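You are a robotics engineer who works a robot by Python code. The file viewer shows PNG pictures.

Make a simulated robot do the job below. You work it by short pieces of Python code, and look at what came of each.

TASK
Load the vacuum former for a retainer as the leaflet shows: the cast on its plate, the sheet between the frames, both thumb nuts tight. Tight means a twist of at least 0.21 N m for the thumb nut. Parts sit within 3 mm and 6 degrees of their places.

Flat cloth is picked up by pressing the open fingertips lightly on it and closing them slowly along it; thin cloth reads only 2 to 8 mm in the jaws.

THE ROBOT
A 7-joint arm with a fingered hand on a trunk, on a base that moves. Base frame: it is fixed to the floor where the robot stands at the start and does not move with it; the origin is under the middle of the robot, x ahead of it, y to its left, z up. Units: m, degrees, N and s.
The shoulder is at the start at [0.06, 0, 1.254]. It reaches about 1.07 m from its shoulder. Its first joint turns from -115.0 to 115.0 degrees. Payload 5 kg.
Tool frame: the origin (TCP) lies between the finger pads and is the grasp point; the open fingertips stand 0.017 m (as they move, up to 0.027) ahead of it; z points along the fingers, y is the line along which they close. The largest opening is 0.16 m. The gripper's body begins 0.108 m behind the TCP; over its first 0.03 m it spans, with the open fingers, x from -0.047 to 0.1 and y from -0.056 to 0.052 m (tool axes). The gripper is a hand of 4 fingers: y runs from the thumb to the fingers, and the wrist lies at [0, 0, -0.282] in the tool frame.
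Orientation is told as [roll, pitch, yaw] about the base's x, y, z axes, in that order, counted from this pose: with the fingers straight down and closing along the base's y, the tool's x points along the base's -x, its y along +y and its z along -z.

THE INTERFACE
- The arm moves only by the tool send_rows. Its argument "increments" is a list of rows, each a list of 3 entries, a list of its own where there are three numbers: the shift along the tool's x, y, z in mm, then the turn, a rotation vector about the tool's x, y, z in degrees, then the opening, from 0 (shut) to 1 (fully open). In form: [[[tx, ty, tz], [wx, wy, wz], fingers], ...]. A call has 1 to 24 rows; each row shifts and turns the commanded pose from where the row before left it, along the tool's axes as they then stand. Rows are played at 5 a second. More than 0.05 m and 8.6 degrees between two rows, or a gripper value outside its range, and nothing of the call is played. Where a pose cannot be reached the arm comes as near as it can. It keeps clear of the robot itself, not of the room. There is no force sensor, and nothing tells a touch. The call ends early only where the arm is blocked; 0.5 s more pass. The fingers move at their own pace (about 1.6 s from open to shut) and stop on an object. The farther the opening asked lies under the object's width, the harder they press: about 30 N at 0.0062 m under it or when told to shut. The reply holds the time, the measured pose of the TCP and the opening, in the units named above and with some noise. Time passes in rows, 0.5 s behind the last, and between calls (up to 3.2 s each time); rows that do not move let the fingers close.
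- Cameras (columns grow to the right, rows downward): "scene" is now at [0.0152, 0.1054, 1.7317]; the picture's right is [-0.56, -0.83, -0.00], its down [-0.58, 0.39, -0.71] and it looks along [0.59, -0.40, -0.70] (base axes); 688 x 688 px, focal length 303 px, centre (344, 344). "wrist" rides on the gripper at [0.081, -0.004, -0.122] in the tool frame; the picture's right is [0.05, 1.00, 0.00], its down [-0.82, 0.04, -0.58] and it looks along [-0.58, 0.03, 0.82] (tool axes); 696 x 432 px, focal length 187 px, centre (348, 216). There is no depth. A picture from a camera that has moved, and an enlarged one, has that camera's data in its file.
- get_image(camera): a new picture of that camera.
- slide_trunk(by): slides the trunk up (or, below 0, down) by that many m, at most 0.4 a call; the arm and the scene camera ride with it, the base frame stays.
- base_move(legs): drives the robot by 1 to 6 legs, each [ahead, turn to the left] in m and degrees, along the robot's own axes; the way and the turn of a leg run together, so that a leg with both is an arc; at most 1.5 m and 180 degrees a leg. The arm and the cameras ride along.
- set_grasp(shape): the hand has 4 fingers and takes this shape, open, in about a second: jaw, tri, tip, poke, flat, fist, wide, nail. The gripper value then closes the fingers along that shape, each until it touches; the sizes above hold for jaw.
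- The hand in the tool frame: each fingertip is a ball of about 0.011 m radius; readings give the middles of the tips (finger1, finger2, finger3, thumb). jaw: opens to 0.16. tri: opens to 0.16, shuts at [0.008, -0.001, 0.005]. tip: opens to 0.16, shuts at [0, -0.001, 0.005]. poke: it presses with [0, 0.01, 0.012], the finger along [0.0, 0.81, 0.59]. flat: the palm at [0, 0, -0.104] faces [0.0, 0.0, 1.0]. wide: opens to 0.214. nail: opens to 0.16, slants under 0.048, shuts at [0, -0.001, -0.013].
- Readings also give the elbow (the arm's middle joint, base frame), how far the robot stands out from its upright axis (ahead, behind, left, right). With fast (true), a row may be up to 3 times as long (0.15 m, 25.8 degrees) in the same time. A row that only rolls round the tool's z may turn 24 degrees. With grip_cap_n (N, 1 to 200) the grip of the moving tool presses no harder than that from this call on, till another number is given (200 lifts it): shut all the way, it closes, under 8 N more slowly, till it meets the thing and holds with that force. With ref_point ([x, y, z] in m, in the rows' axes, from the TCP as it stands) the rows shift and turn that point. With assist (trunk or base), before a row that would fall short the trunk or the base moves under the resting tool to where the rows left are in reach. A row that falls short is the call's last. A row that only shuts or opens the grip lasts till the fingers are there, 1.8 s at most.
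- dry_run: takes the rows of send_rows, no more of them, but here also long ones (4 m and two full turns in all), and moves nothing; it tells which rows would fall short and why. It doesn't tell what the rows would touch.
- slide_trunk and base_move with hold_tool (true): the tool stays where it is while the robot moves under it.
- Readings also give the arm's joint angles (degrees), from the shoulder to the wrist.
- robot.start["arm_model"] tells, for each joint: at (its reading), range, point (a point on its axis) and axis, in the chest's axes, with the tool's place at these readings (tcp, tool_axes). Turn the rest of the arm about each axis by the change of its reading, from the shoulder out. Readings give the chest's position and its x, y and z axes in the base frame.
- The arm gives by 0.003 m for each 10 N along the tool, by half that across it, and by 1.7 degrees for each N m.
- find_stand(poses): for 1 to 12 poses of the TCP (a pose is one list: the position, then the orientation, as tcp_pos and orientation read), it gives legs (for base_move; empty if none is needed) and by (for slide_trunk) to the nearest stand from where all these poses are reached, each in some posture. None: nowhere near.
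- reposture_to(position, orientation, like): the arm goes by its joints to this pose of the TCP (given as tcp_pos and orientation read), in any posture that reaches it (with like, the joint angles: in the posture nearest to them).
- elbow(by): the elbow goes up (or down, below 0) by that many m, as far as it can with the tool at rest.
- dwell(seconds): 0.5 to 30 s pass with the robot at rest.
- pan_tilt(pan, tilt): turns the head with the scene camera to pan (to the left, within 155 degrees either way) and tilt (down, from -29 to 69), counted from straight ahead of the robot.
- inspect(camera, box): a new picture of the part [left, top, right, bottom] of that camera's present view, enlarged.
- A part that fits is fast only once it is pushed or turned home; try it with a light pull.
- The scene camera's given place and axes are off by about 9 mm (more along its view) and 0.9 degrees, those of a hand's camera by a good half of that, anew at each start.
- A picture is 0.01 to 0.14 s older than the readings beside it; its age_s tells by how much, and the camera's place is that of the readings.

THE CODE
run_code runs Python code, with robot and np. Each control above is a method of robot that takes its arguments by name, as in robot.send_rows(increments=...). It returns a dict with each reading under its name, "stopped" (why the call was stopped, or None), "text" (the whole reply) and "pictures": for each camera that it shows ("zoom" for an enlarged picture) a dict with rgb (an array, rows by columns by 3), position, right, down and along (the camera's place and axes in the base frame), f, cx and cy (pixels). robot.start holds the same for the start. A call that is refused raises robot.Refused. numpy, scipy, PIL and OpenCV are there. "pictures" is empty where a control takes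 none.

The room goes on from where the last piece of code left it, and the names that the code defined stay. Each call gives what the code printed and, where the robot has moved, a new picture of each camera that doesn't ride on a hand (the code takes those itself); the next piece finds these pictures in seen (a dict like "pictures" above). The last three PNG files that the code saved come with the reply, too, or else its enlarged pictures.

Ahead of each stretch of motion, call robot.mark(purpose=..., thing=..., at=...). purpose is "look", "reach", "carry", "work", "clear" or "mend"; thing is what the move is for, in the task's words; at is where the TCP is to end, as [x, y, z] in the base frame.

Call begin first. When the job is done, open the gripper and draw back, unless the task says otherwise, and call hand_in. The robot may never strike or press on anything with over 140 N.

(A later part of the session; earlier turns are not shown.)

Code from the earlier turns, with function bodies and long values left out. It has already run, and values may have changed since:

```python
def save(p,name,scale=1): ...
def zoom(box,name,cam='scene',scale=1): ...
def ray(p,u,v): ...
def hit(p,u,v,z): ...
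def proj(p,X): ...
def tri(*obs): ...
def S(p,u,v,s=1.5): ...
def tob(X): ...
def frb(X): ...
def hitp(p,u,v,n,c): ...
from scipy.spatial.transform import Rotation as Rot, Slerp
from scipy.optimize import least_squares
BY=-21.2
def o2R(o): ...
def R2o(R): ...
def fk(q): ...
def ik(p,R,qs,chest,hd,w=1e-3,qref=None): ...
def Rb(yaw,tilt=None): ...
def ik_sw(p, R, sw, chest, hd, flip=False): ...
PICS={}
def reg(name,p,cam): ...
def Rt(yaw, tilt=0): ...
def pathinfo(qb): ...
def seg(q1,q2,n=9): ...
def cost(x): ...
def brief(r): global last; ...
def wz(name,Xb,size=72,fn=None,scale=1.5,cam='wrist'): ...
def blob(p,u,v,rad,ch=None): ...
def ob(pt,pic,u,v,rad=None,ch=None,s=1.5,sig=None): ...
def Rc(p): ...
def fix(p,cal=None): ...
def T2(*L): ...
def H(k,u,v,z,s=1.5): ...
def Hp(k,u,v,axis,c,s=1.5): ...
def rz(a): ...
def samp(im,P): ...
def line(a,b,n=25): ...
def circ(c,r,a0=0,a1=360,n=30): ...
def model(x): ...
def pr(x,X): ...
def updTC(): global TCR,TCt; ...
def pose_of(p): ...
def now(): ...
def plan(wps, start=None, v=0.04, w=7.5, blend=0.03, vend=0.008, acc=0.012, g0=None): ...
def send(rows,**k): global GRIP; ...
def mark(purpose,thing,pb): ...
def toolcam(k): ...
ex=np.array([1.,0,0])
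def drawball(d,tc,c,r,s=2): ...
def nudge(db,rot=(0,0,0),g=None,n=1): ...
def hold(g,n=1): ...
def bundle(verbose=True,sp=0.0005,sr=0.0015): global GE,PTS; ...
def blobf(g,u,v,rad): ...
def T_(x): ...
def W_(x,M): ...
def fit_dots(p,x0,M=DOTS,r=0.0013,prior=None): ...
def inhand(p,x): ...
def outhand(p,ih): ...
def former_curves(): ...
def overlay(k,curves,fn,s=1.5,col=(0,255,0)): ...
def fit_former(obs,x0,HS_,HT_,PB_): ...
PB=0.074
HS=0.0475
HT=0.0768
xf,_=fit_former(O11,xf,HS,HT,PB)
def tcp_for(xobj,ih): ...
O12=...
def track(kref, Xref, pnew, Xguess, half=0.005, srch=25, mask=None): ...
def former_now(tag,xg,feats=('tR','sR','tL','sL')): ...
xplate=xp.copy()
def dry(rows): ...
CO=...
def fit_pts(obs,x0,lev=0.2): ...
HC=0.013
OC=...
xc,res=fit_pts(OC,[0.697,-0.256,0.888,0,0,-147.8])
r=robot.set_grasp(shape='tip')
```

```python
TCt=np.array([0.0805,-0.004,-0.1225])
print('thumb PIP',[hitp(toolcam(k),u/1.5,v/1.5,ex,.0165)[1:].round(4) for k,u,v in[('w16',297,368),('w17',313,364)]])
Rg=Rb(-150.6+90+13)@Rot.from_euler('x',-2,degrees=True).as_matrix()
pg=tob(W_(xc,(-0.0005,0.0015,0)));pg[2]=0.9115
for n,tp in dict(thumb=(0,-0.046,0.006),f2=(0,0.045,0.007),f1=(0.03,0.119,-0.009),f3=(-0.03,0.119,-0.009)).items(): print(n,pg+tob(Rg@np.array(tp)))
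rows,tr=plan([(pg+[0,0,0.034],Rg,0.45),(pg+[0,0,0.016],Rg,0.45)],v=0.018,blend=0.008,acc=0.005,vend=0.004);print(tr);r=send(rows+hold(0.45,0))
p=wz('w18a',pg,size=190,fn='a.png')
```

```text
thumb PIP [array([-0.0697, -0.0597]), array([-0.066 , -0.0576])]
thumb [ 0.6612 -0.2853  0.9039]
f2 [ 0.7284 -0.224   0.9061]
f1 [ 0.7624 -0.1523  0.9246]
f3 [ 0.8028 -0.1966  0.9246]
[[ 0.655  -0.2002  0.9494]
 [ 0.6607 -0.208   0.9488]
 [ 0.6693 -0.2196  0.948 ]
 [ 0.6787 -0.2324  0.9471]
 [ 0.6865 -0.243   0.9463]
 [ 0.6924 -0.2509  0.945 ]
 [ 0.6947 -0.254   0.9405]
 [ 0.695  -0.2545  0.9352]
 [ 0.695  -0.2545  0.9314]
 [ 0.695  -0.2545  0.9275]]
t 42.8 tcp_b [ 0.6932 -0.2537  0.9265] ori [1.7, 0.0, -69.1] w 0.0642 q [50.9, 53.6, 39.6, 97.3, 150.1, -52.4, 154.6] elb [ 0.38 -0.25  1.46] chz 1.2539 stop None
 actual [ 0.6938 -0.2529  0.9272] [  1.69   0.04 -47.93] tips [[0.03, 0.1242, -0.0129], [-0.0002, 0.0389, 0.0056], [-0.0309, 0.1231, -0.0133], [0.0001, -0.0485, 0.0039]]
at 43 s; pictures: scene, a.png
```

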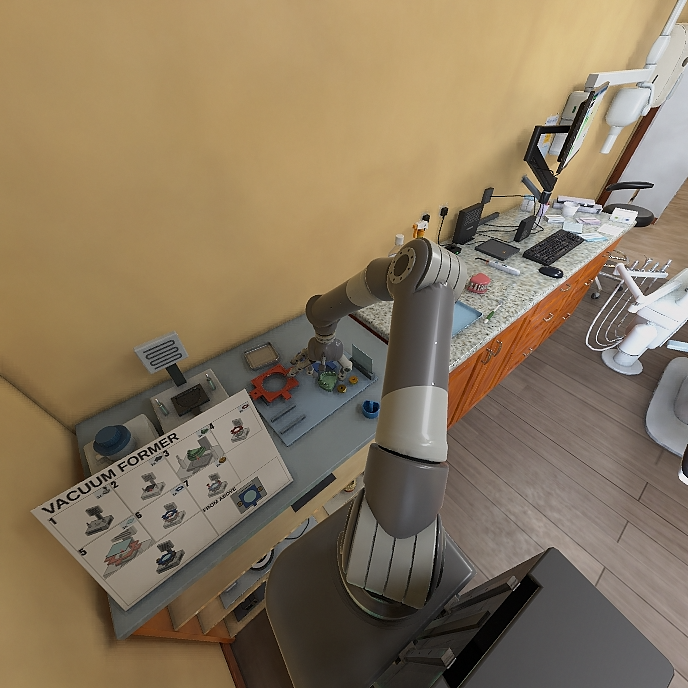

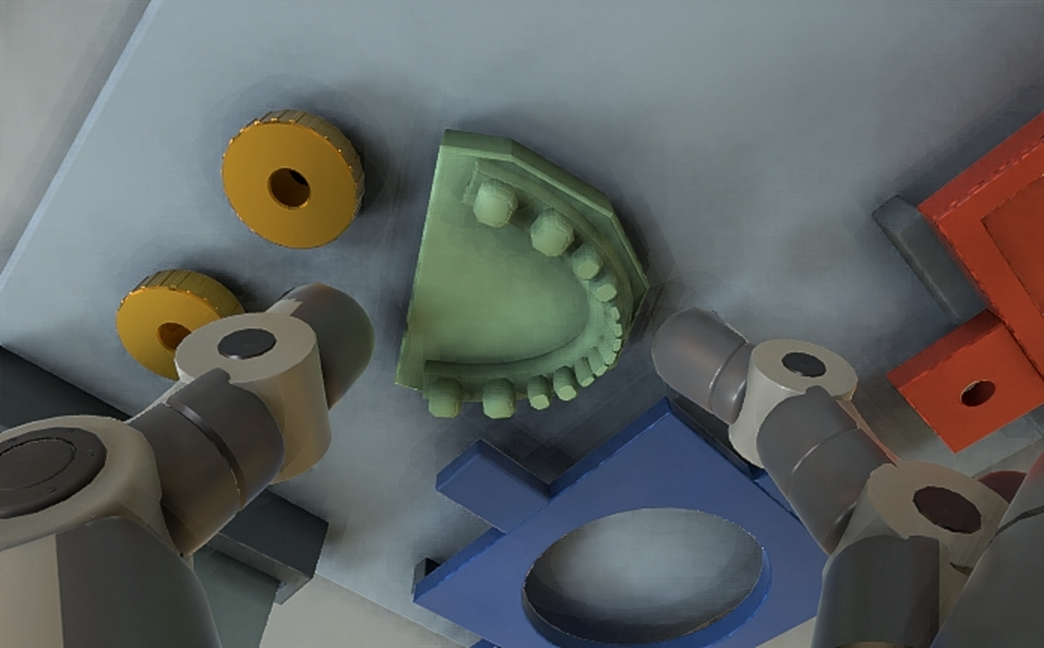

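```python
HC=0.0135
OC2=[((*CO[7],HC),'w18a',441,146),((*CO[6],HC),'w18a',510,154),((*CO[5],HC),'w18a',610,211),((*CO[4],HC),'w18a',647,287),((*CO[0],HC),'w18a',395,383),((*CO[7],0),'w18a',444,130),((*CO[6],0),'w18a',513,141)]
OC=[((m[0],m[1],HC if m[2]>0 else 0),k,u,v) for m,k,u,v in OC]
xc2,res=fit_pts(OC2,xc);print(xc2,res);xc,res=fit_pts(OC+OC2,xc);print(xc,res)
print('nut',H('w18a',289,188,0.904),np.linalg.norm(H('w18a',222,175,0.904)-H('w18a',359,200,0.904)))
Rg=Rb(xc[5]+90+13)@Rot.from_euler('x',-1.2,degrees=True).as_matrix()
pg=tob(W_(xc2,(-0.0005,0.002,0))+Rg@np.array([0,0.0040,0]));pg[2]=0.9087
for n,tp in dict(thumb=(0,-0.0505,0.004),f2=(0,0.041,0.0056),f1=(0.03,0.124,-0.013)).items(): print(n,pg+tob(Rg@np.array(tp)))
rows,tr=plan([(pg+[0,0,0.009],Rg,0.475),(pg,Rg,0.475)],v=0.007,blend=0.003,acc=0.003,vend=0.002,g0=0.475);r=send(rows)
p=wz('w19a',pg,size=150,fn='a.png')
```

```text
[   0.6932   -0.2523    0.8882    0.0235   -0.0503 -150.3106] [-0.6 -0.1  0.5  1.1  0.7  1.5  0.7 -1.  -0.2 -0.9  0.6  0.1 -1.7 -1.
  0.1 -0.3]
[   0.6928   -0.252     0.8921   -0.0874    0.2366 -150.5376] [-2.1 -3.  -2.4 -2.1  3.  -5.1  2.2 -0.2  0.6 -0.4 -2.1 -0.4 -1.7 -0.5
 -1.8 -0.9  1.8  1.8 -1.1  0.7 -1.4  1.7  0.8  3.3  2.4  4.6  2.5  3.
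 -2.1  3.2 -0.1  1.4 -1.4  0.6 -0.4  1.2]
nut [ 0.6333 -0.2676  0.904 ] 0.030597297981708176
thumb [ 0.6604 -0.2851  0.9036]
f2 [ 0.7279 -0.2233  0.904 ]
f1 [ 0.7685 -0.1454  0.9243]
t 44.5 tcp_b [ 0.6978 -0.2529  0.9075] ori [1.7, 0.1, -68.6] w 0.0749 q [49.5, 55.6, 38.3, 96.2, 148.7, -51.1, 154.6] elb [ 0.39 -0.25  1.45] chz 1.2539 stop None
 actual [ 0.6987 -0.2516  0.9082] [  1.62  -0.03 -47.47] tips [[0.0299, 0.1245, -0.0149], [0.0, 0.0479, 0.0056], [-0.0302, 0.1252, -0.0153], [0.0001, -0.05, 0.0044]]
at 44 s; pictures: scene, a.png
```

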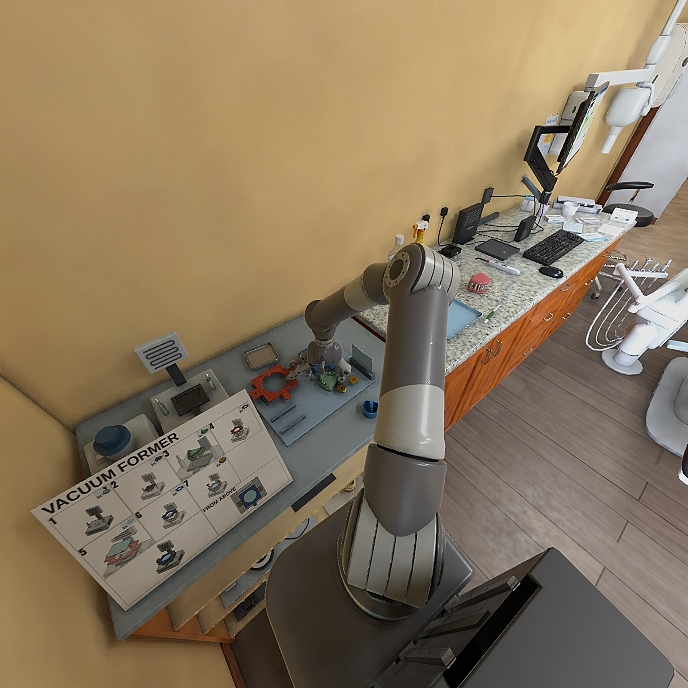

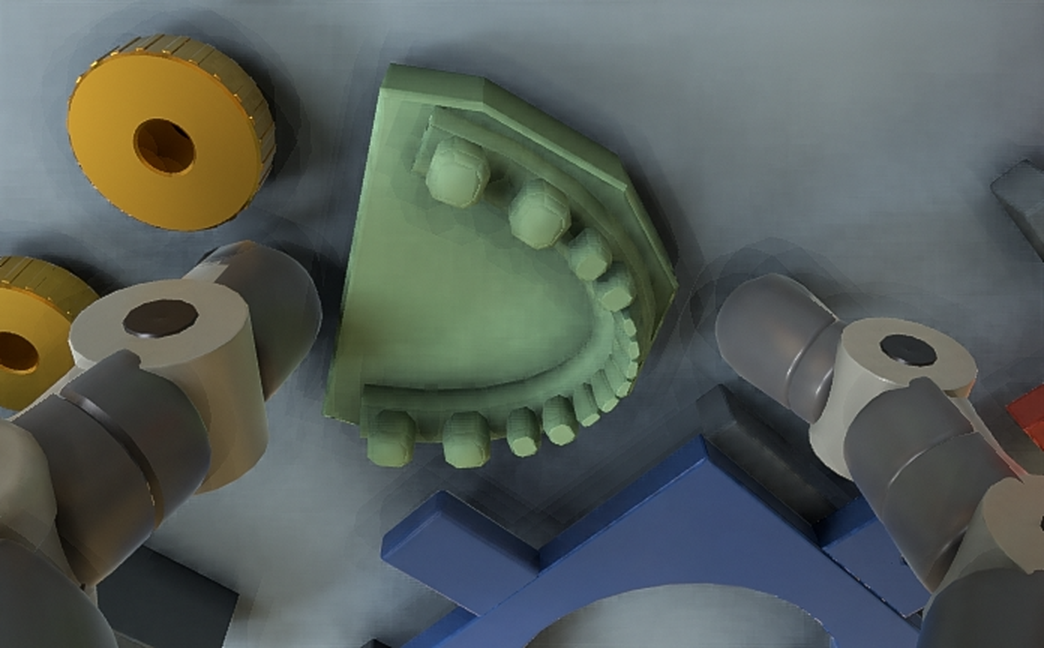

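```python
r=send(hold(0.0,5),grip_cap_n=12)
p=wz('w20a',pg,size=150,fn='a.png')
```

```text
t 47.0 tcp_b [ 0.6994 -0.2515  0.9103] ori [2.8, -0.2, -68.9] w 0.055 q [50.4, 55.5, 38.9, 96.7, 148.8, -50.2, 153.9] elb [ 0.39 -0.26  1.45] chz 1.2539 stop None
 actual [ 0.6998 -0.2507  0.9102] [  2.95  -0.12 -47.71] tips [[0.0296, 0.1099, -0.0043], [0.0, 0.0371, 0.0056], [-0.0296, 0.1057, -0.0005], [0.0008, -0.0412, 0.0035]]
at 47 s; pictures: scene, a.png
```

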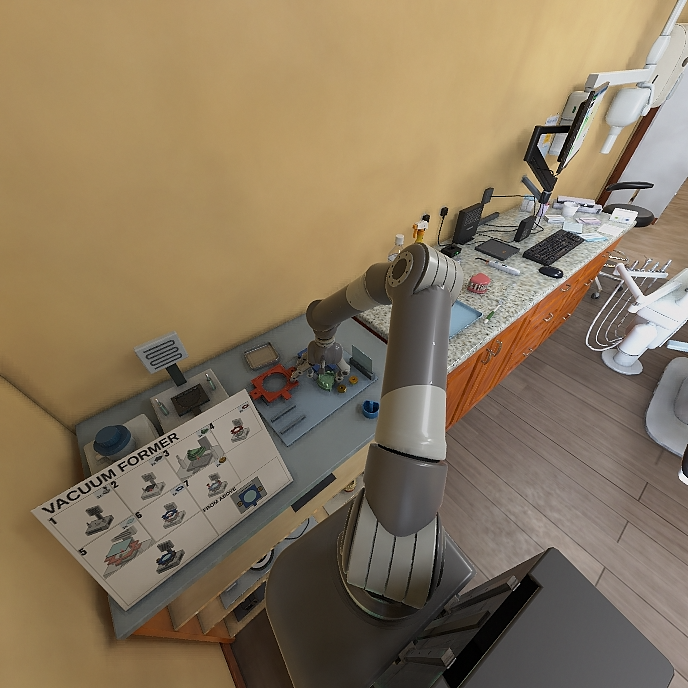

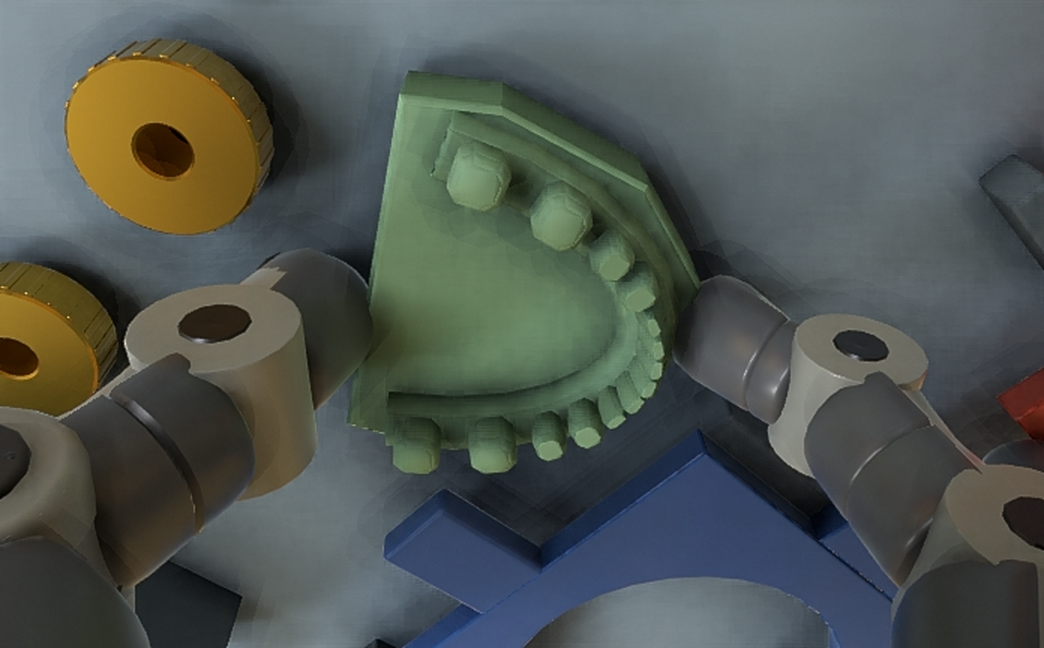

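```python
mark('carry','cast',[0.88,0.141,0.975])
t,R=now();tb=tob(t)
rows,tr=plan([(tb+[0,0,0.04],R,0.0)],v=0.015,acc=0.005,vend=0.008);r=send(rows)
p=wz('w21a',tb+[0,0,0.035],size=130,fn='a.png')
save(reg('w21',robot.get_image(camera='wrist')['pictures']['wrist'],'w'),'b.png',1.5)
p=wz('s21',[0.78,-0.17,0.92],size=115,fn='c.png',cam='scene')
print((proj(fix(p),frb(np.array([PTS[k] for k in('redL','redR','blueR','rBL')])))*1.5).round(0))
```

```text
t 48.4 tcp_b [ 0.6989 -0.2523  0.9478] ori [1.7, -0.1, -68.6] w 0.055 q [51.2, 51.8, 41.2, 96.9, 152.3, -55.2, 154.4] elb [ 0.38 -0.25  1.47] chz 1.2532 stop None
 actual [ 0.6991 -0.2503  0.9496] [  1.57  -0.03 -47.4 ] tips [[0.0303, 0.0982, 0.0042], [0.0, 0.0371, 0.0056], [-0.0295, 0.098, 0.0047], [0.0008, -0.0412, 0.0035]]
[[210. 676.]
 [541. 472.]
 [919. 239.]
 [167. 560.]]
at 48 s; pictures: scene, a.png, b.png, c.png
```

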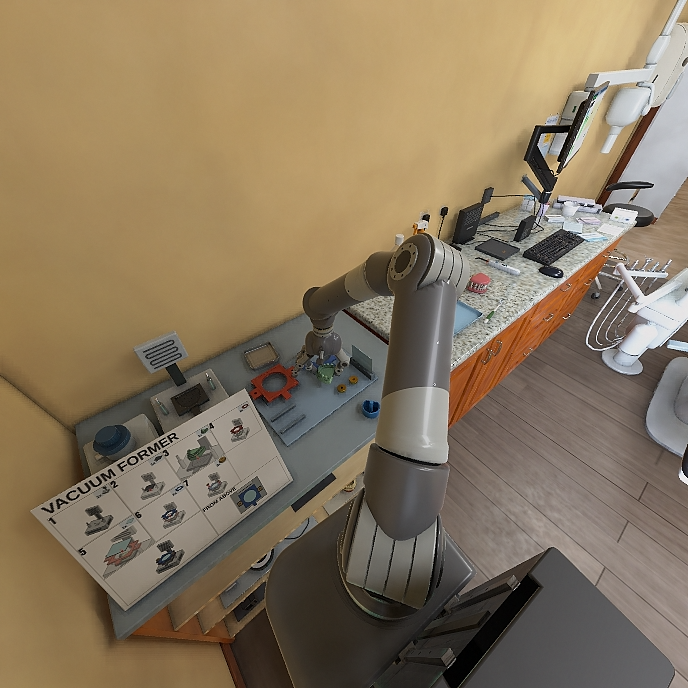

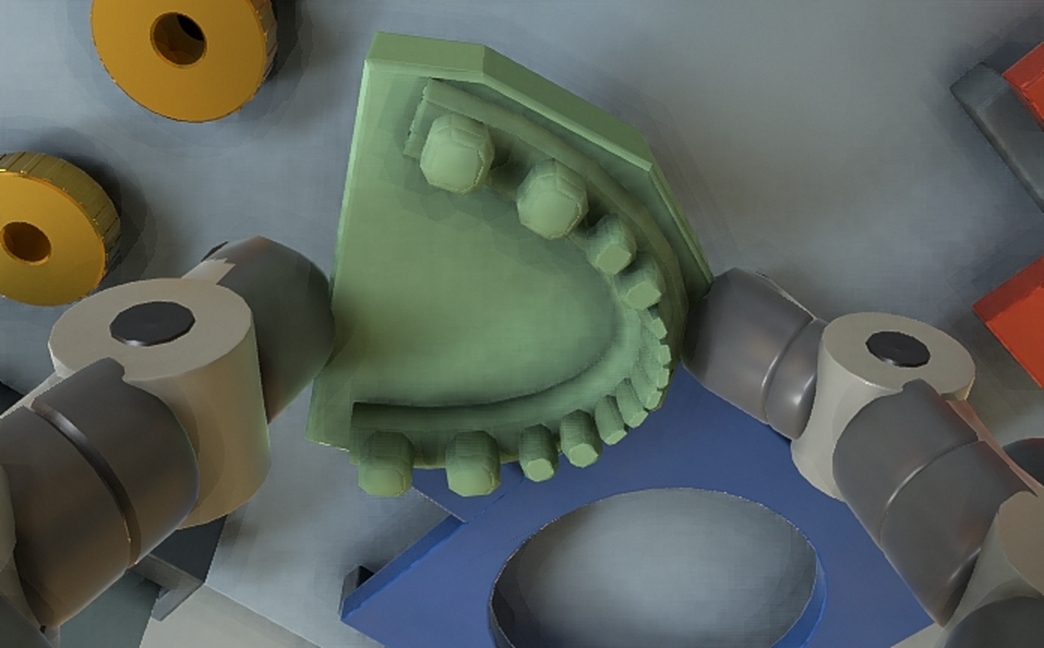

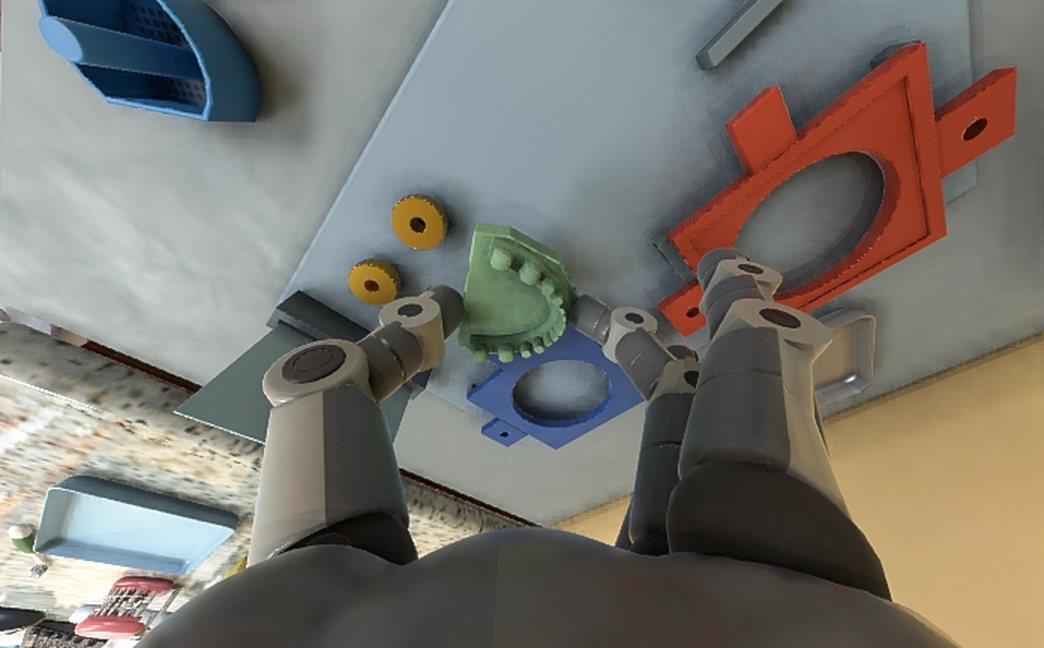

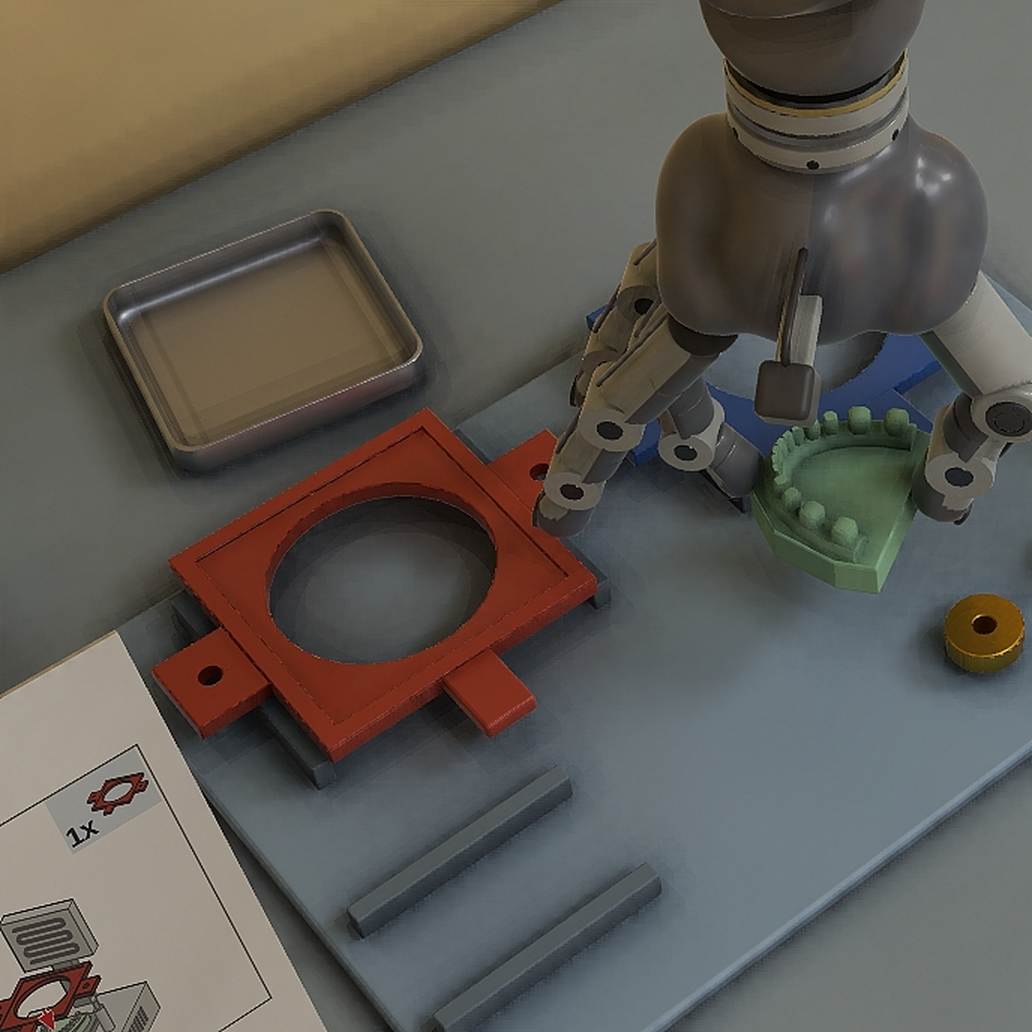

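```python
HC=0.0125
def castobs(k,d): return [((*CO[int(n[0])],HC if n[1]=='t' else 0),k,*uv) for n,uv in d.items()]
O21=castobs('w21a',{'7t':(367,59),'7b':(379,32),'6t':(483,73),'6b':(486,44),'5t':(649,167),'5b':(641,132),'4t':(709,288),'0t':(307,440)})
S21=castobs('s21',{'7b':(878,592),'7t':(880,570),'6b':(834,587),'6t':(834,563)})
x0=np.r_[0.696,-0.249,0.93,0,0,-150]
for o in(O21,O21+S21):
    xc,res=fit_pts(o,x0,lev=3);print(xc,res,inhand(PICS['w21a'],xc)[0])
O20=castobs('w20a',{'7t':(401,96),'7b':(409,71),'6t':(500,109),'6b':(503,83),'5t':(644,190),'5b':(637,160),'4t':(697,289),'0t':(347,424)})
x20,res=fit_pts(O20,x0-[0,0,.04,0,0,0],lev=3);print(x20,res,inhand(PICS['w20a'],x20)[0])
xc,res=fit_pts(O21,x0,lev=3);ihc=inhand(PICS['w21a'],xc)
xf2,_=fit_former(O12,xf,HS,HT,PB);xpl,_=fit_dots(PICS['w15a'],xplate);xf15=None;print(xf2,xpl)
```

```text
[   0.696    -0.2493    0.9318    2.2119   -0.7011 -148.9945] [-0.7 -0.8 -1.1  1.3 -0.1  0.1 -0.4  2.9  1.2 -0.6  0.3  2.7  3.  -3.3
 -2.3 -2.6  0.7 -0.2] [ 0.0027 -0.0021  0.0178]
[   0.6956   -0.2491    0.9324    0.9942    0.3229 -149.0006] [-1.7  0.3 -2.4  1.1 -0.2  1.1 -0.9  2.6  2.   0.2  0.7  2.4  3.6 -3.
 -2.6 -2.2 -0.9  1.9 -3.   2.4  0.2  0.5 -0.8  2.4  0.3  0.1] [ 0.0032 -0.0022  0.0171]
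[   0.6969   -0.2498    0.8919    2.1272    0.3055 -149.5429] [-0.9 -0.4 -0.6  1.6  0.8 -0.3 -0.6  1.9  1.3 -1.3 -0.1  0.8  1.4 -0.8
 -1.5 -1.9  0.7  0.1] [ 0.0026 -0.0024  0.0182]
[ 0.8826  0.1411  0.9423 -0.0721 -0.0978 -1.2119] [ 0.8818  0.1414  0.9416  0.0224  0.0323 -1.1602]
at 48 s; pictures: none, as the robot has not moved
```

```python
VW={'A':[('w3b',{'0t':(481,152),'1t':(399,198),'2t':(301,332),'3t':(281,470),'4t':(350,597),'5t':(451,629),'6t':(577,592),'7t':(635,543)}),('A2',{'7b':(802,574),'7t':(802,553),'6b':(759,567),'6t':(758,546),'5b':(697,532),'5t':(695,512),'4t':(672,468),'0t':(862,407)}),('w2b',{'7b':(840,296),'7t':(830,316),'0b':(704,119)})],
'B':[('w16b',{'7t':(383,79),'6t':(491,76),'5t':(654,133),'4t':(738,213),'3t':(712,328),'0t':(370,387),'7b':(391,27),'6b':(493,26),'5b':(650,73)}),('s16b',{'7b':(622,504)})],
'B2':[('w18a',{'7t':(441,146),'6t':(510,154),'5t':(610,211),'4t':(647,287),'0t':(395,383),'7b':(444,130),'6b':(513,141)}),('w19a',{'7t':(382,89),'7b':(390,64),'6t':(481,102),'6b':(485,77),'5t':(626,186),'5b':(619,157),'4t':(678,285),'0t':(324,415)})],
'D':[('w21a',{'7t':(367,59),'7b':(379,32),'6t':(483,73),'6b':(486,44),'5t':(649,167),'5b':(641,132),'4t':(709,288),'0t':(307,440)}),('s21',{'7b':(878,592),'7t':(880,570),'6b':(834,587),'6t':(834,563)})]}
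def shape(s): c=s[:8].reshape(4,2);return np.r_[c,c[::-1]*[1,-1]],s[8]
def f(y):
    co,h=shape(y);res=[(y[:8]-CO[:4].ravel())/0.0005]
    for i,(g,L) in enumerate(VW.items()):
        x=y[10+6*i:16+6*i]
        if g!='D': res.append(np.r_[x[3:5]/0.15,(x[2]-y[9])/0.0005])
        for k,d in L:
            q=fix(PICS[k]);res+=[(proj(q,W_(x,(*co[int(n[0])],h if n[1]=='t' else 0)))-np.array(uv)/1.5)/1.3 for n,uv in d.items()]
    return np.concatenate(res)
y0=np.r_[CO[:4].ravel(),0.0135,0.889,[0.650,-0.198,0.889,0,0,-147.8],[0.693,-0.2525,0.889,0,0,-150.5],[0.693,-0.2525,0.889,0,0,-150.5],xc]
s=least_squares(f,y0,x_scale='jac',loss='soft_l1');CO2,HC=shape(s.x);print(CO2[:4],HC,s.x[9],np.sqrt(np.mean(s.fun**2)));print(s.x[10:].reshape(-1,6))
CO=CO2;xc=s.x[-6:];ihc=inhand(PICS['w21a'],xc);print(ihc)
```

```text
[[ 0.0277  0.0337]
 [ 0.0118  0.0358]
 [-0.0148  0.0287]
 [-0.0308  0.0128]] 0.014247845389809157 0.8894855979771432 0.9841167455845402
[[   0.6492   -0.1987    0.8893    0.0233    0.0098 -147.3363]
 [   0.6938   -0.2532    0.8898   -0.0025   -0.014  -150.3979]
 [   0.6932   -0.2519    0.8893    0.0189   -0.009  -150.1761]
 [   0.6956   -0.2486    0.9321    2.5148   -0.1611 -148.5342]]
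(array([ 0.0036, -0.0019,  0.0174]), array([[ 0.1932, -0.981 ,  0.0161],
       [-0.9812, -0.1932, -0.0007],
       [ 0.0038, -0.0156, -0.9999]]))
at 48 s; pictures: none, as the robot has not moved
```

```python
xt=np.r_[xpl[:2],0.9513,0,-2.0,xpl[5]]
tg,Rg=tcp_for(xt,ihc);print(tg,R2o(Rg)-[0,0,BY])
rows,tr=plan([([0.725,-0.205,1.015],Rb(-15),0.0),([0.79,-0.115,1.06],Rb(38),0.0),([0.818,-0.02,1.065],Rb(82),0.0),([0.828,0.135,1.06],Rg,0.0),(tg+[-0.028,0,0.04],Rg,0.0),(tg+[-0.012,0,0.013],Rg,0.0)],v=0.033,blend=0.018,acc=0.011,w=8.3,vend=0.006);print(tr);dry(rows)
```

```text
[0.8787 0.1449 0.9686] [-2.0054  1.2859 99.9429]
[[ 0.7013 -0.2464  0.9552]
 [ 0.7057 -0.2387  0.9663]
 [ 0.7123 -0.2271  0.983 ]
 [ 0.719  -0.2155  0.9998]
 [ 0.7263 -0.2035  1.0145]
 [ 0.7361 -0.1897  1.0227]
 [ 0.7462 -0.1756  1.0297]
 [ 0.7564 -0.1615  1.0367]
 [ 0.7666 -0.1474  1.0438]
 [ 0.7768 -0.1333  1.0508]
 [ 0.7867 -0.1191  1.0576]
 [ 0.7937 -0.1025  1.0607]
 [ 0.799  -0.0846  1.0616]
 [ 0.8042 -0.0667  1.0625]
 [ 0.8095 -0.0488  1.0635]
 [ 0.8148 -0.0309  1.0644]
 [ 0.8188 -0.0069  1.0645]
 [ 0.821   0.0257  1.0635]
 [ 0.8231  0.0586  1.0625]
 [ 0.8252  0.0915  1.0614]
 [ 0.8277  0.1235  1.0594]
 [ 0.8357  0.1383  1.0426]
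 [ 0.8453  0.1424  1.021 ]
 [ 0.8534  0.1444  1.0047]
 [ 0.8596  0.1449  0.9935]
 [ 0.8636  0.1449  0.9867]
 [ 0.8667  0.1449  0.9816]]
27 every row is in reach
fingertips at the last pose, as now bent (base frame): [[0.758, -0.19, 0.972], [0.824, -0.173, 0.972], [0.77, -0.132, 0.971], [0.9, -0.188, 0.976]]
at 48 s; pictures: scene
```

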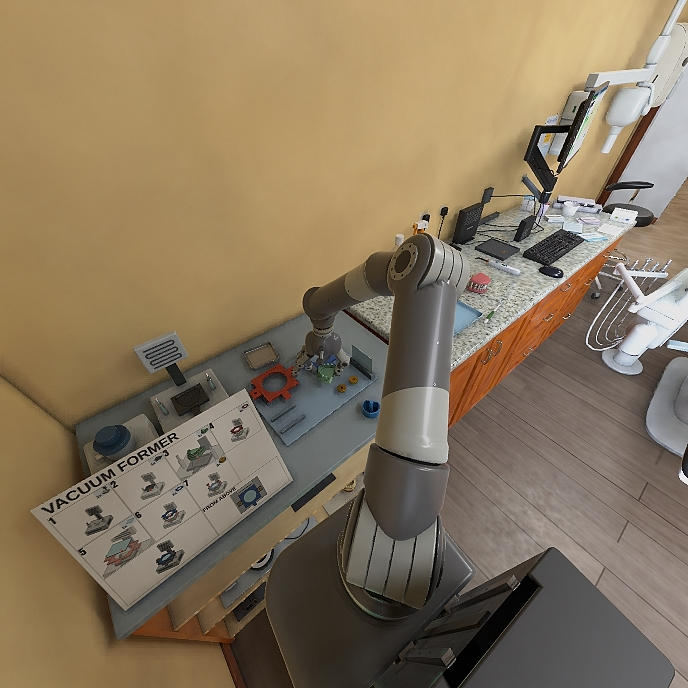

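```python
WP=[([0.725,-0.205,1.015],Rb(-15),0.0),([0.79,-0.115,1.06],Rb(38),0.0),([0.818,-0.02,1.065],Rb(82),0.0),([0.828,0.135,1.06],Rg,0.0),(tg+[-0.028,0,0.04],Rg,0.0),(tg+[-0.012,0,0.013],Rg,0.0)]
rows,tr=plan(WP,v=0.042,blend=0.018,acc=0.02,w=8.4,vend=0.008);print(len(rows),tr[-8:]);r=send(rows)
POCK=np.array([(0.0305,0.0364),(0.0118,0.0383),(-0.0163,0.0312),(-0.0335,0.0138)]);POCK=np.r_[POCK,POCK[::-1]*[1,-1]]
def poly(P,z,n=14): P=np.c_[P,np.full(len(P),z)];return np.concatenate([np.linspace(P[i],P[(i+1)%len(P)],n) for i in range(len(P))])
PLT=np.array([(.039,.047),(-.039,.047),(-.039,-.047),(.039,-.047)])
p=wz('w22a',[0.876,0.14,0.96],size=140);xc=outhand(p,ihc);print(xc)
overlay('w22a',[W_(xpl,poly(POCK,0.012)),W_(xpl,poly(PLT,0.012,30)),W_(xc,poly(CO,0)),W_(xc,poly(CO,HC))],'a.png',col=(255,0,0))
save(reg('w22',robot.get_image(camera='wrist')['pictures']['wrist'],'w'),'b.png',1.5)
```

```text
25 [[0.8231 0.0597 1.0624]
 [0.8258 0.1013 1.0611]
 [0.8317 0.1347 1.0515]
 [0.8434 0.1417 1.0252]
 [0.8526 0.1442 1.0062]
 [0.8586 0.1449 0.9952]
 [0.8627 0.1449 0.9884]
 [0.8667 0.1449 0.9816]]
t 54.4 tcp_b [0.8672 0.1434 0.9775] ori [-2.1, 1.2, 78.5] w 0.055 q [14.8, 75.8, 70.2, 69.0, 135.6, -91.2, 61.2] elb [ 0.55 -0.09  1.33] chz 1.2515 stop None
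 actual [0.8675 0.1444 0.9791] [-1.95  1.39 99.66] tips [[0.0303, 0.0982, 0.0042], [0.0, 0.0371, 0.0056], [-0.0295, 0.098, 0.0047], [0.0008, -0.0412, 0.0035]]
[ 0.8706  0.1408  0.9618 -0.1163 -1.9676 -1.4444]
at 54 s; pictures: scene, a.png, b.png
```

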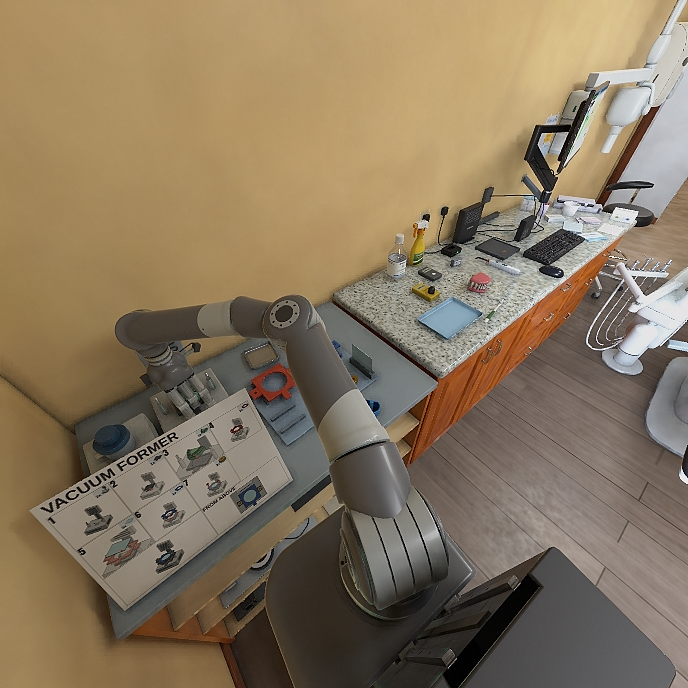

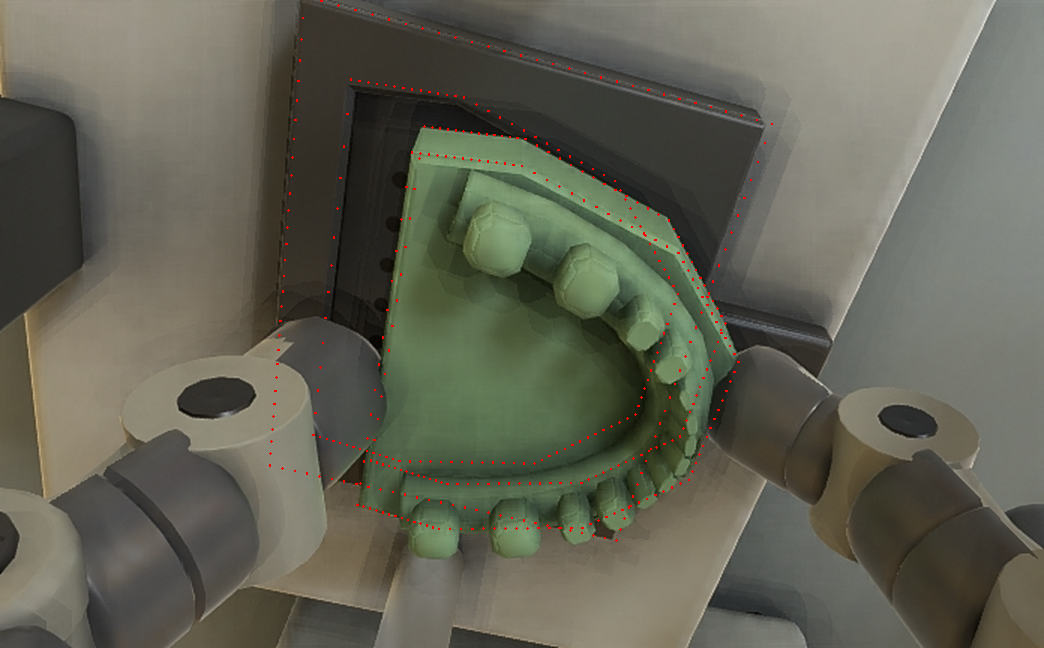

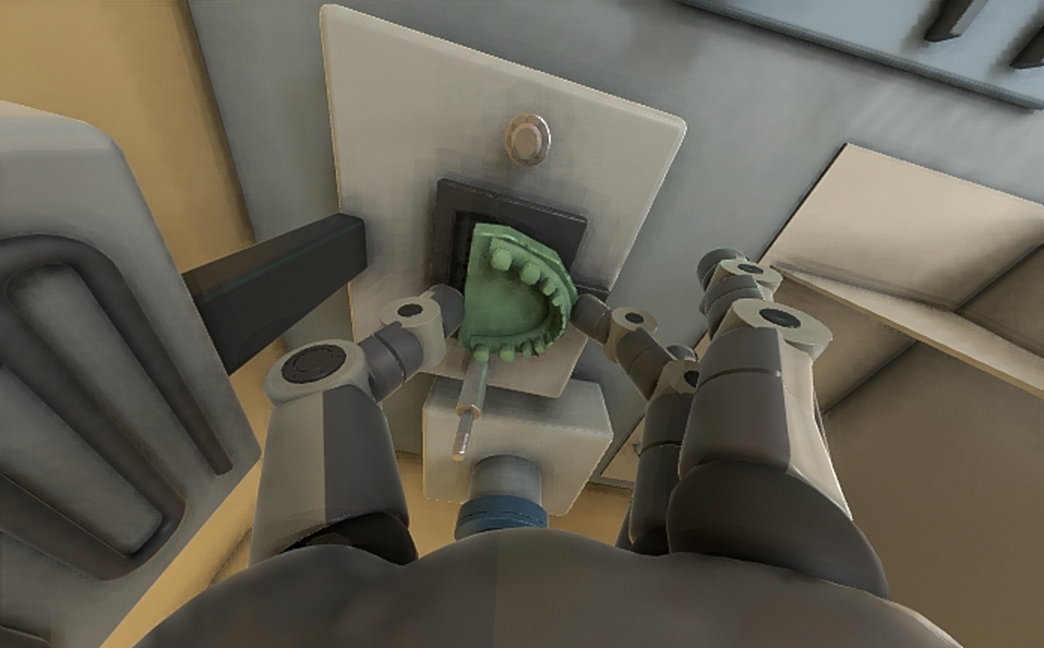

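```python
def shiftfit(obs,x0):
    def f(y): return np.r_[np.concatenate([(proj(fix(PICS[k]),W_(y,M))-np.array([u,v])/1.5) for M,k,u,v in obs]),(y[3:]-x0[3:])/0.15,(y[2]-x0[2])/0.0005]
    s=least_squares(f,x0,x_scale=[1e-3]*3+[1]*3);return s.x,s.fun.round(1)
xpl2,res=shiftfit([((*POCK[7],.012),'w22a',347,85),((*POCK[6],.012),'w22a',459,102),((*PLT[2],.012),'w22a',764,125),((*PLT[1],.012),'w22a',612,541)],xpl);print(xpl2,res)
xc2,res=shiftfit(castobs('w22a',{'7t':(412,160),'7b':(421,128),'6t':(521,171),'6b':(524,139),'5t':(676,252),'5b':(668,217),'4t':(733,355),'0t':(360,505)}),xc);print(xc2,res)
ihc=inhand(PICS['w22a'],xc2)
xt=np.r_[xpl2[:2],xpl2[2]+0.012+0.002,0,-2.0,xpl2[5]]
tg,Rg=tcp_for(xt,ihc);print(tg,tob(now()[0]))
rows,tr=plan([(tg+[-0.002,0,0.0015],Rg,0.0),(tg,Rg,0.0)],v=0.005,blend=0.002,acc=0.002,vend=0.002);r=send(rows)
p=wz('w23a',[0.882,0.14,0.958],size=140);xc=outhand(p,ihc);print(xc)
overlay('w23a',[W_(xpl2,poly(POCK,0.012,4)),W_(xpl2,poly(PLT,0.012,8)),W_(xc,poly(CO,0,4))],'a.png',col=(255,0,0))
save(reg('w23',robot.get_image(camera='wrist')['pictures']['wrist'],'w'),'b.png',1.5)
```

```text
[ 0.8827  0.1423  0.9411  0.045  -0.0021 -1.0738] [-0.7 -0.8 -0.3 -0.4  0.6  1.4  0.4  0.2  0.2 -0.2  0.6 -0.9]
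[ 0.8707  0.1413  0.9607 -0.2079 -2.1691 -1.1309] [-0.8 -3.3  1.6  0.6 -0.7 -2.4 -0.5  1.  -0.1  0.3 -0.9  2.1  2.2  3.5
 -0.7 -0.4 -0.6 -1.3  2.1 -2.3]
[0.8795 0.1452 0.9736] [0.8675 0.1444 0.9791]
t 55.7 tcp_b [0.8794 0.1435 0.9729] ori [-1.8, 1.3, 78.6] w 0.055 q [13.0, 77.0, 69.8, 65.2, 135.8, -91.8, 59.5] elb [ 0.55 -0.08  1.32] chz 1.2515 stop None
 actual [0.8805 0.1441 0.9734] [-2.    1.36 99.68] tips [[0.0303, 0.0982, 0.0042], [0.0, 0.0371, 0.0056], [-0.0295, 0.098, 0.0047], [0.0008, -0.0412, 0.0035]]
[ 0.8838  0.1411  0.9549 -0.1685 -2.209  -1.1102]
at 56 s; pictures: scene, a.png, b.png
```

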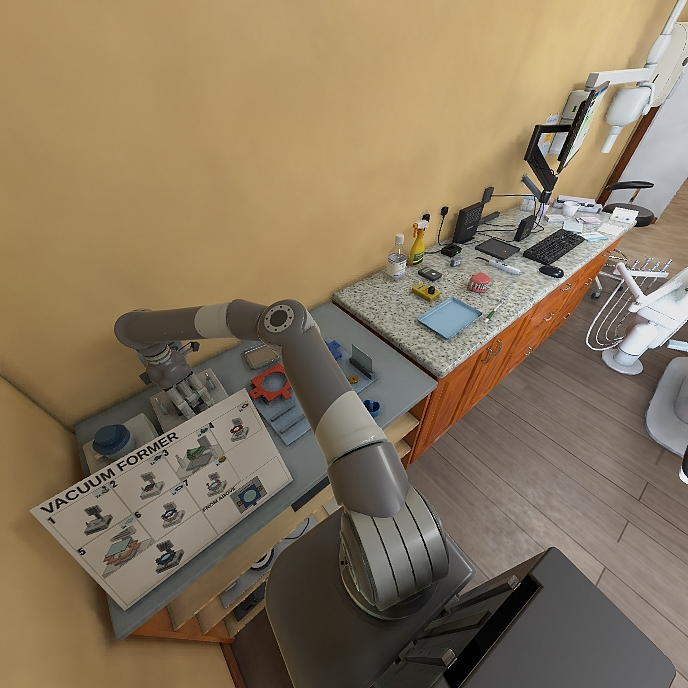

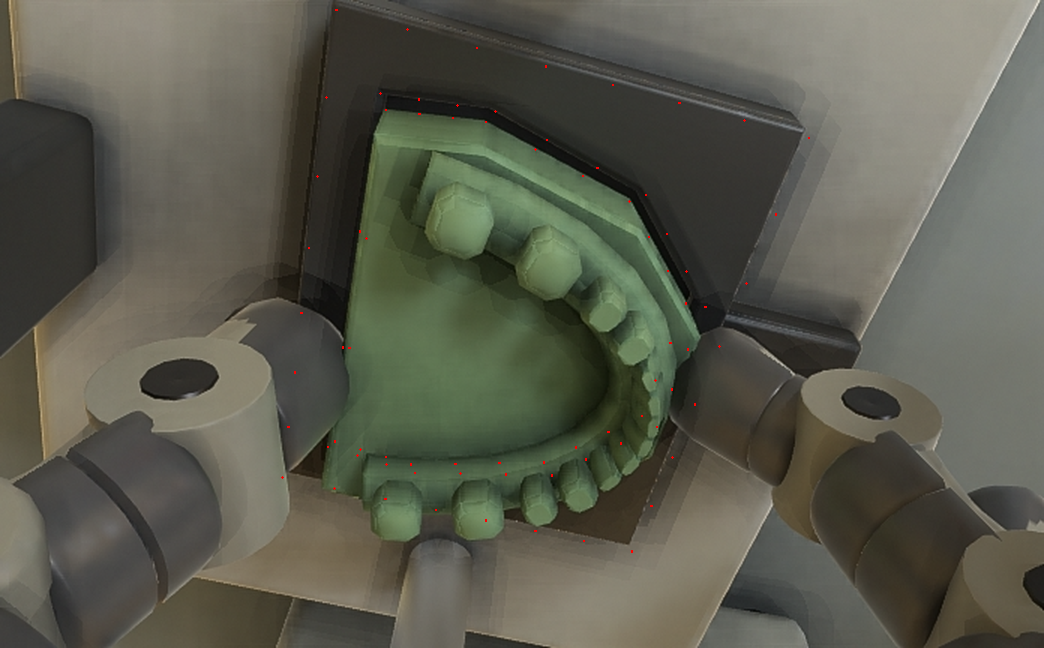

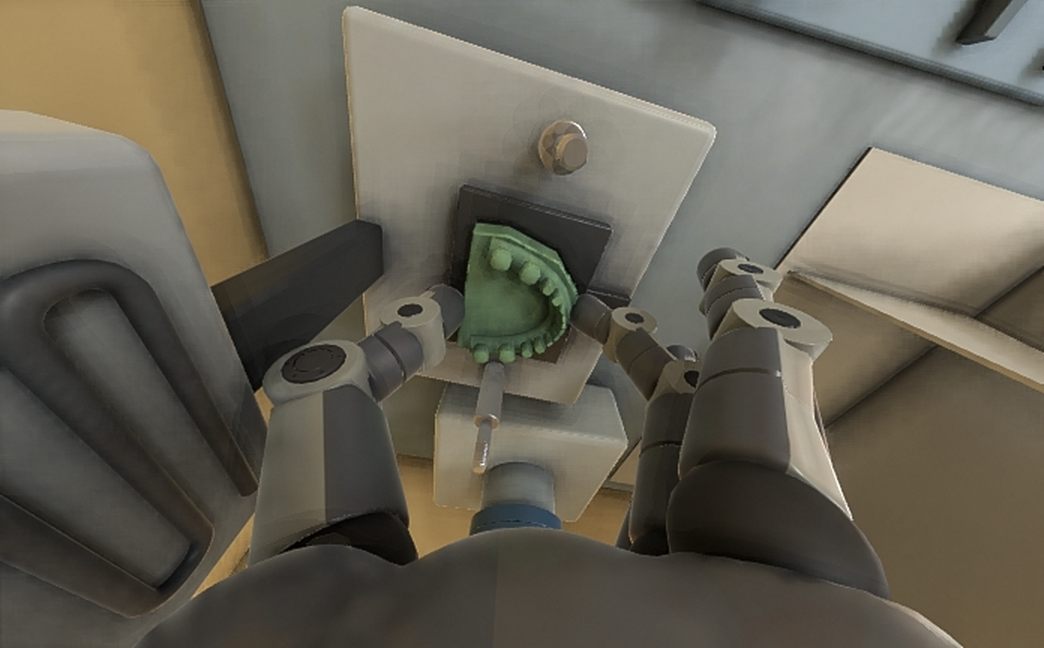

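```python
xpl3,res=shiftfit([((*POCK[7],.012),'w23a',380,89),((*POCK[6],.012),'w23a',493,106),((*POCK[5],.012),'w23a',637,184),((*PLT[2],.012),'w23a',803,128),((*PLT[1],.012),'w23a',629,545)],xpl2);print(xpl3,res)
xc3,res=shiftfit(castobs('w23a',{'7t':(374,144),'7b':(383,110),'6t':(484,155),'6b':(487,121),'5t':(641,236),'5b':(632,199),'4t':(698,339),'0t':(323,490)}),xc);print(xc3,res)
d=(xpl3-xc3)[:3]*1e3;print(d)
r=send(nudge([d[0],d[1],-1.0])+nudge([0,0,-2.6],n=2))
p=wz('w24a',[0.882,0.14,0.958],size=140,fn='a.png');xc=outhand(p,ihc);print(xc)
```

```text
[ 0.8836  0.1416  0.94    0.1119 -0.0546 -0.9594] [-2.2 -1.6 -1.3 -1.2  3.   2.3  0.3  1.3  0.4 -0.1  0.4 -0.4  0.8 -2.4]
[ 0.8836  0.1412  0.9552 -0.2904 -2.3993 -0.8909] [-0.1 -3.3  2.1  1.7 -0.6 -2.7 -0.6  1.7 -1.  -0.5 -1.4  2.4  1.5  2.4
  0.3 -1.3 -0.8 -1.3  1.5  0.5]
[ -0.0237   0.3628 -15.2202]
t 56.4 tcp_b [0.8781 0.1443 0.9738] ori [-1.8, 1.3, 78.7] w 0.0558 q [12.9, 77.1, 69.7, 65.1, 135.8, -91.8, 59.4] elb [ 0.56 -0.08  1.32] chz 1.2502 stop None
 actual [0.8796 0.1441 0.9731] [-1.73  1.24 99.78] tips [[0.0303, 0.0982, 0.0042], [0.0, 0.0371, 0.0056], [-0.0295, 0.098, 0.0047], [0.0008, -0.0412, 0.0035]]
[ 0.8828  0.1411  0.9547 -0.0977 -1.9241 -1.0167]
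at 56 s; pictures: scene, a.png
```

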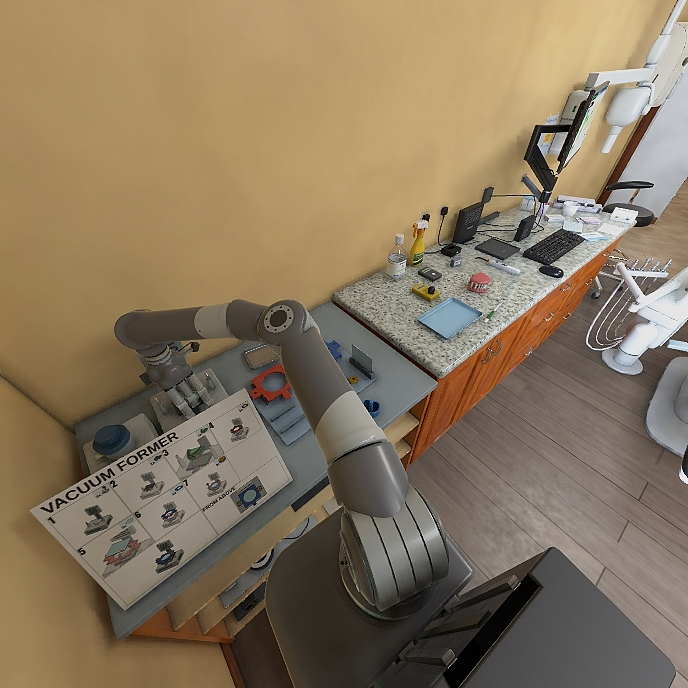

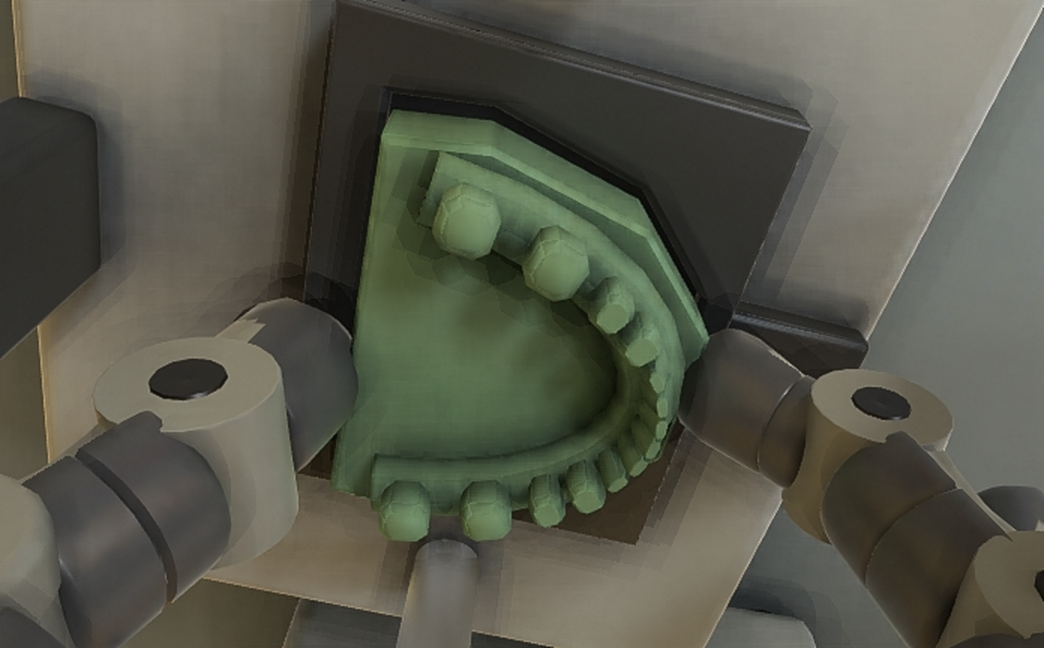

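```python
mark('clear','cast',[0.83,0.14,1.05])
r=send(nudge([0,0,3.0])+hold(0.425,1))
p=wz('w25a',[0.882,0.14,0.958],size=140,fn='a.png')
save(reg('w25',robot.get_image(camera='wrist')['pictures']['wrist'],'w'),'b.png',1.5)
```

```text
t 57.9 tcp_b [0.8782 0.1445 0.9735] ori [-1.7, 1.3, 78.6] w 0.0678 q [12.9, 77.1, 69.7, 65.0, 135.9, -91.9, 59.4] elb [ 0.56 -0.08  1.32] chz 1.2501 stop None
 actual [0.8797 0.1442 0.9728] [-1.62  1.23 99.78] tips [[0.0302, 0.1228, -0.0121], [0.0003, 0.0444, 0.0063], [-0.0303, 0.1215, -0.0121], [-0.0003, -0.0473, 0.004]]
at 58 s; pictures: scene, a.png, b.png
```

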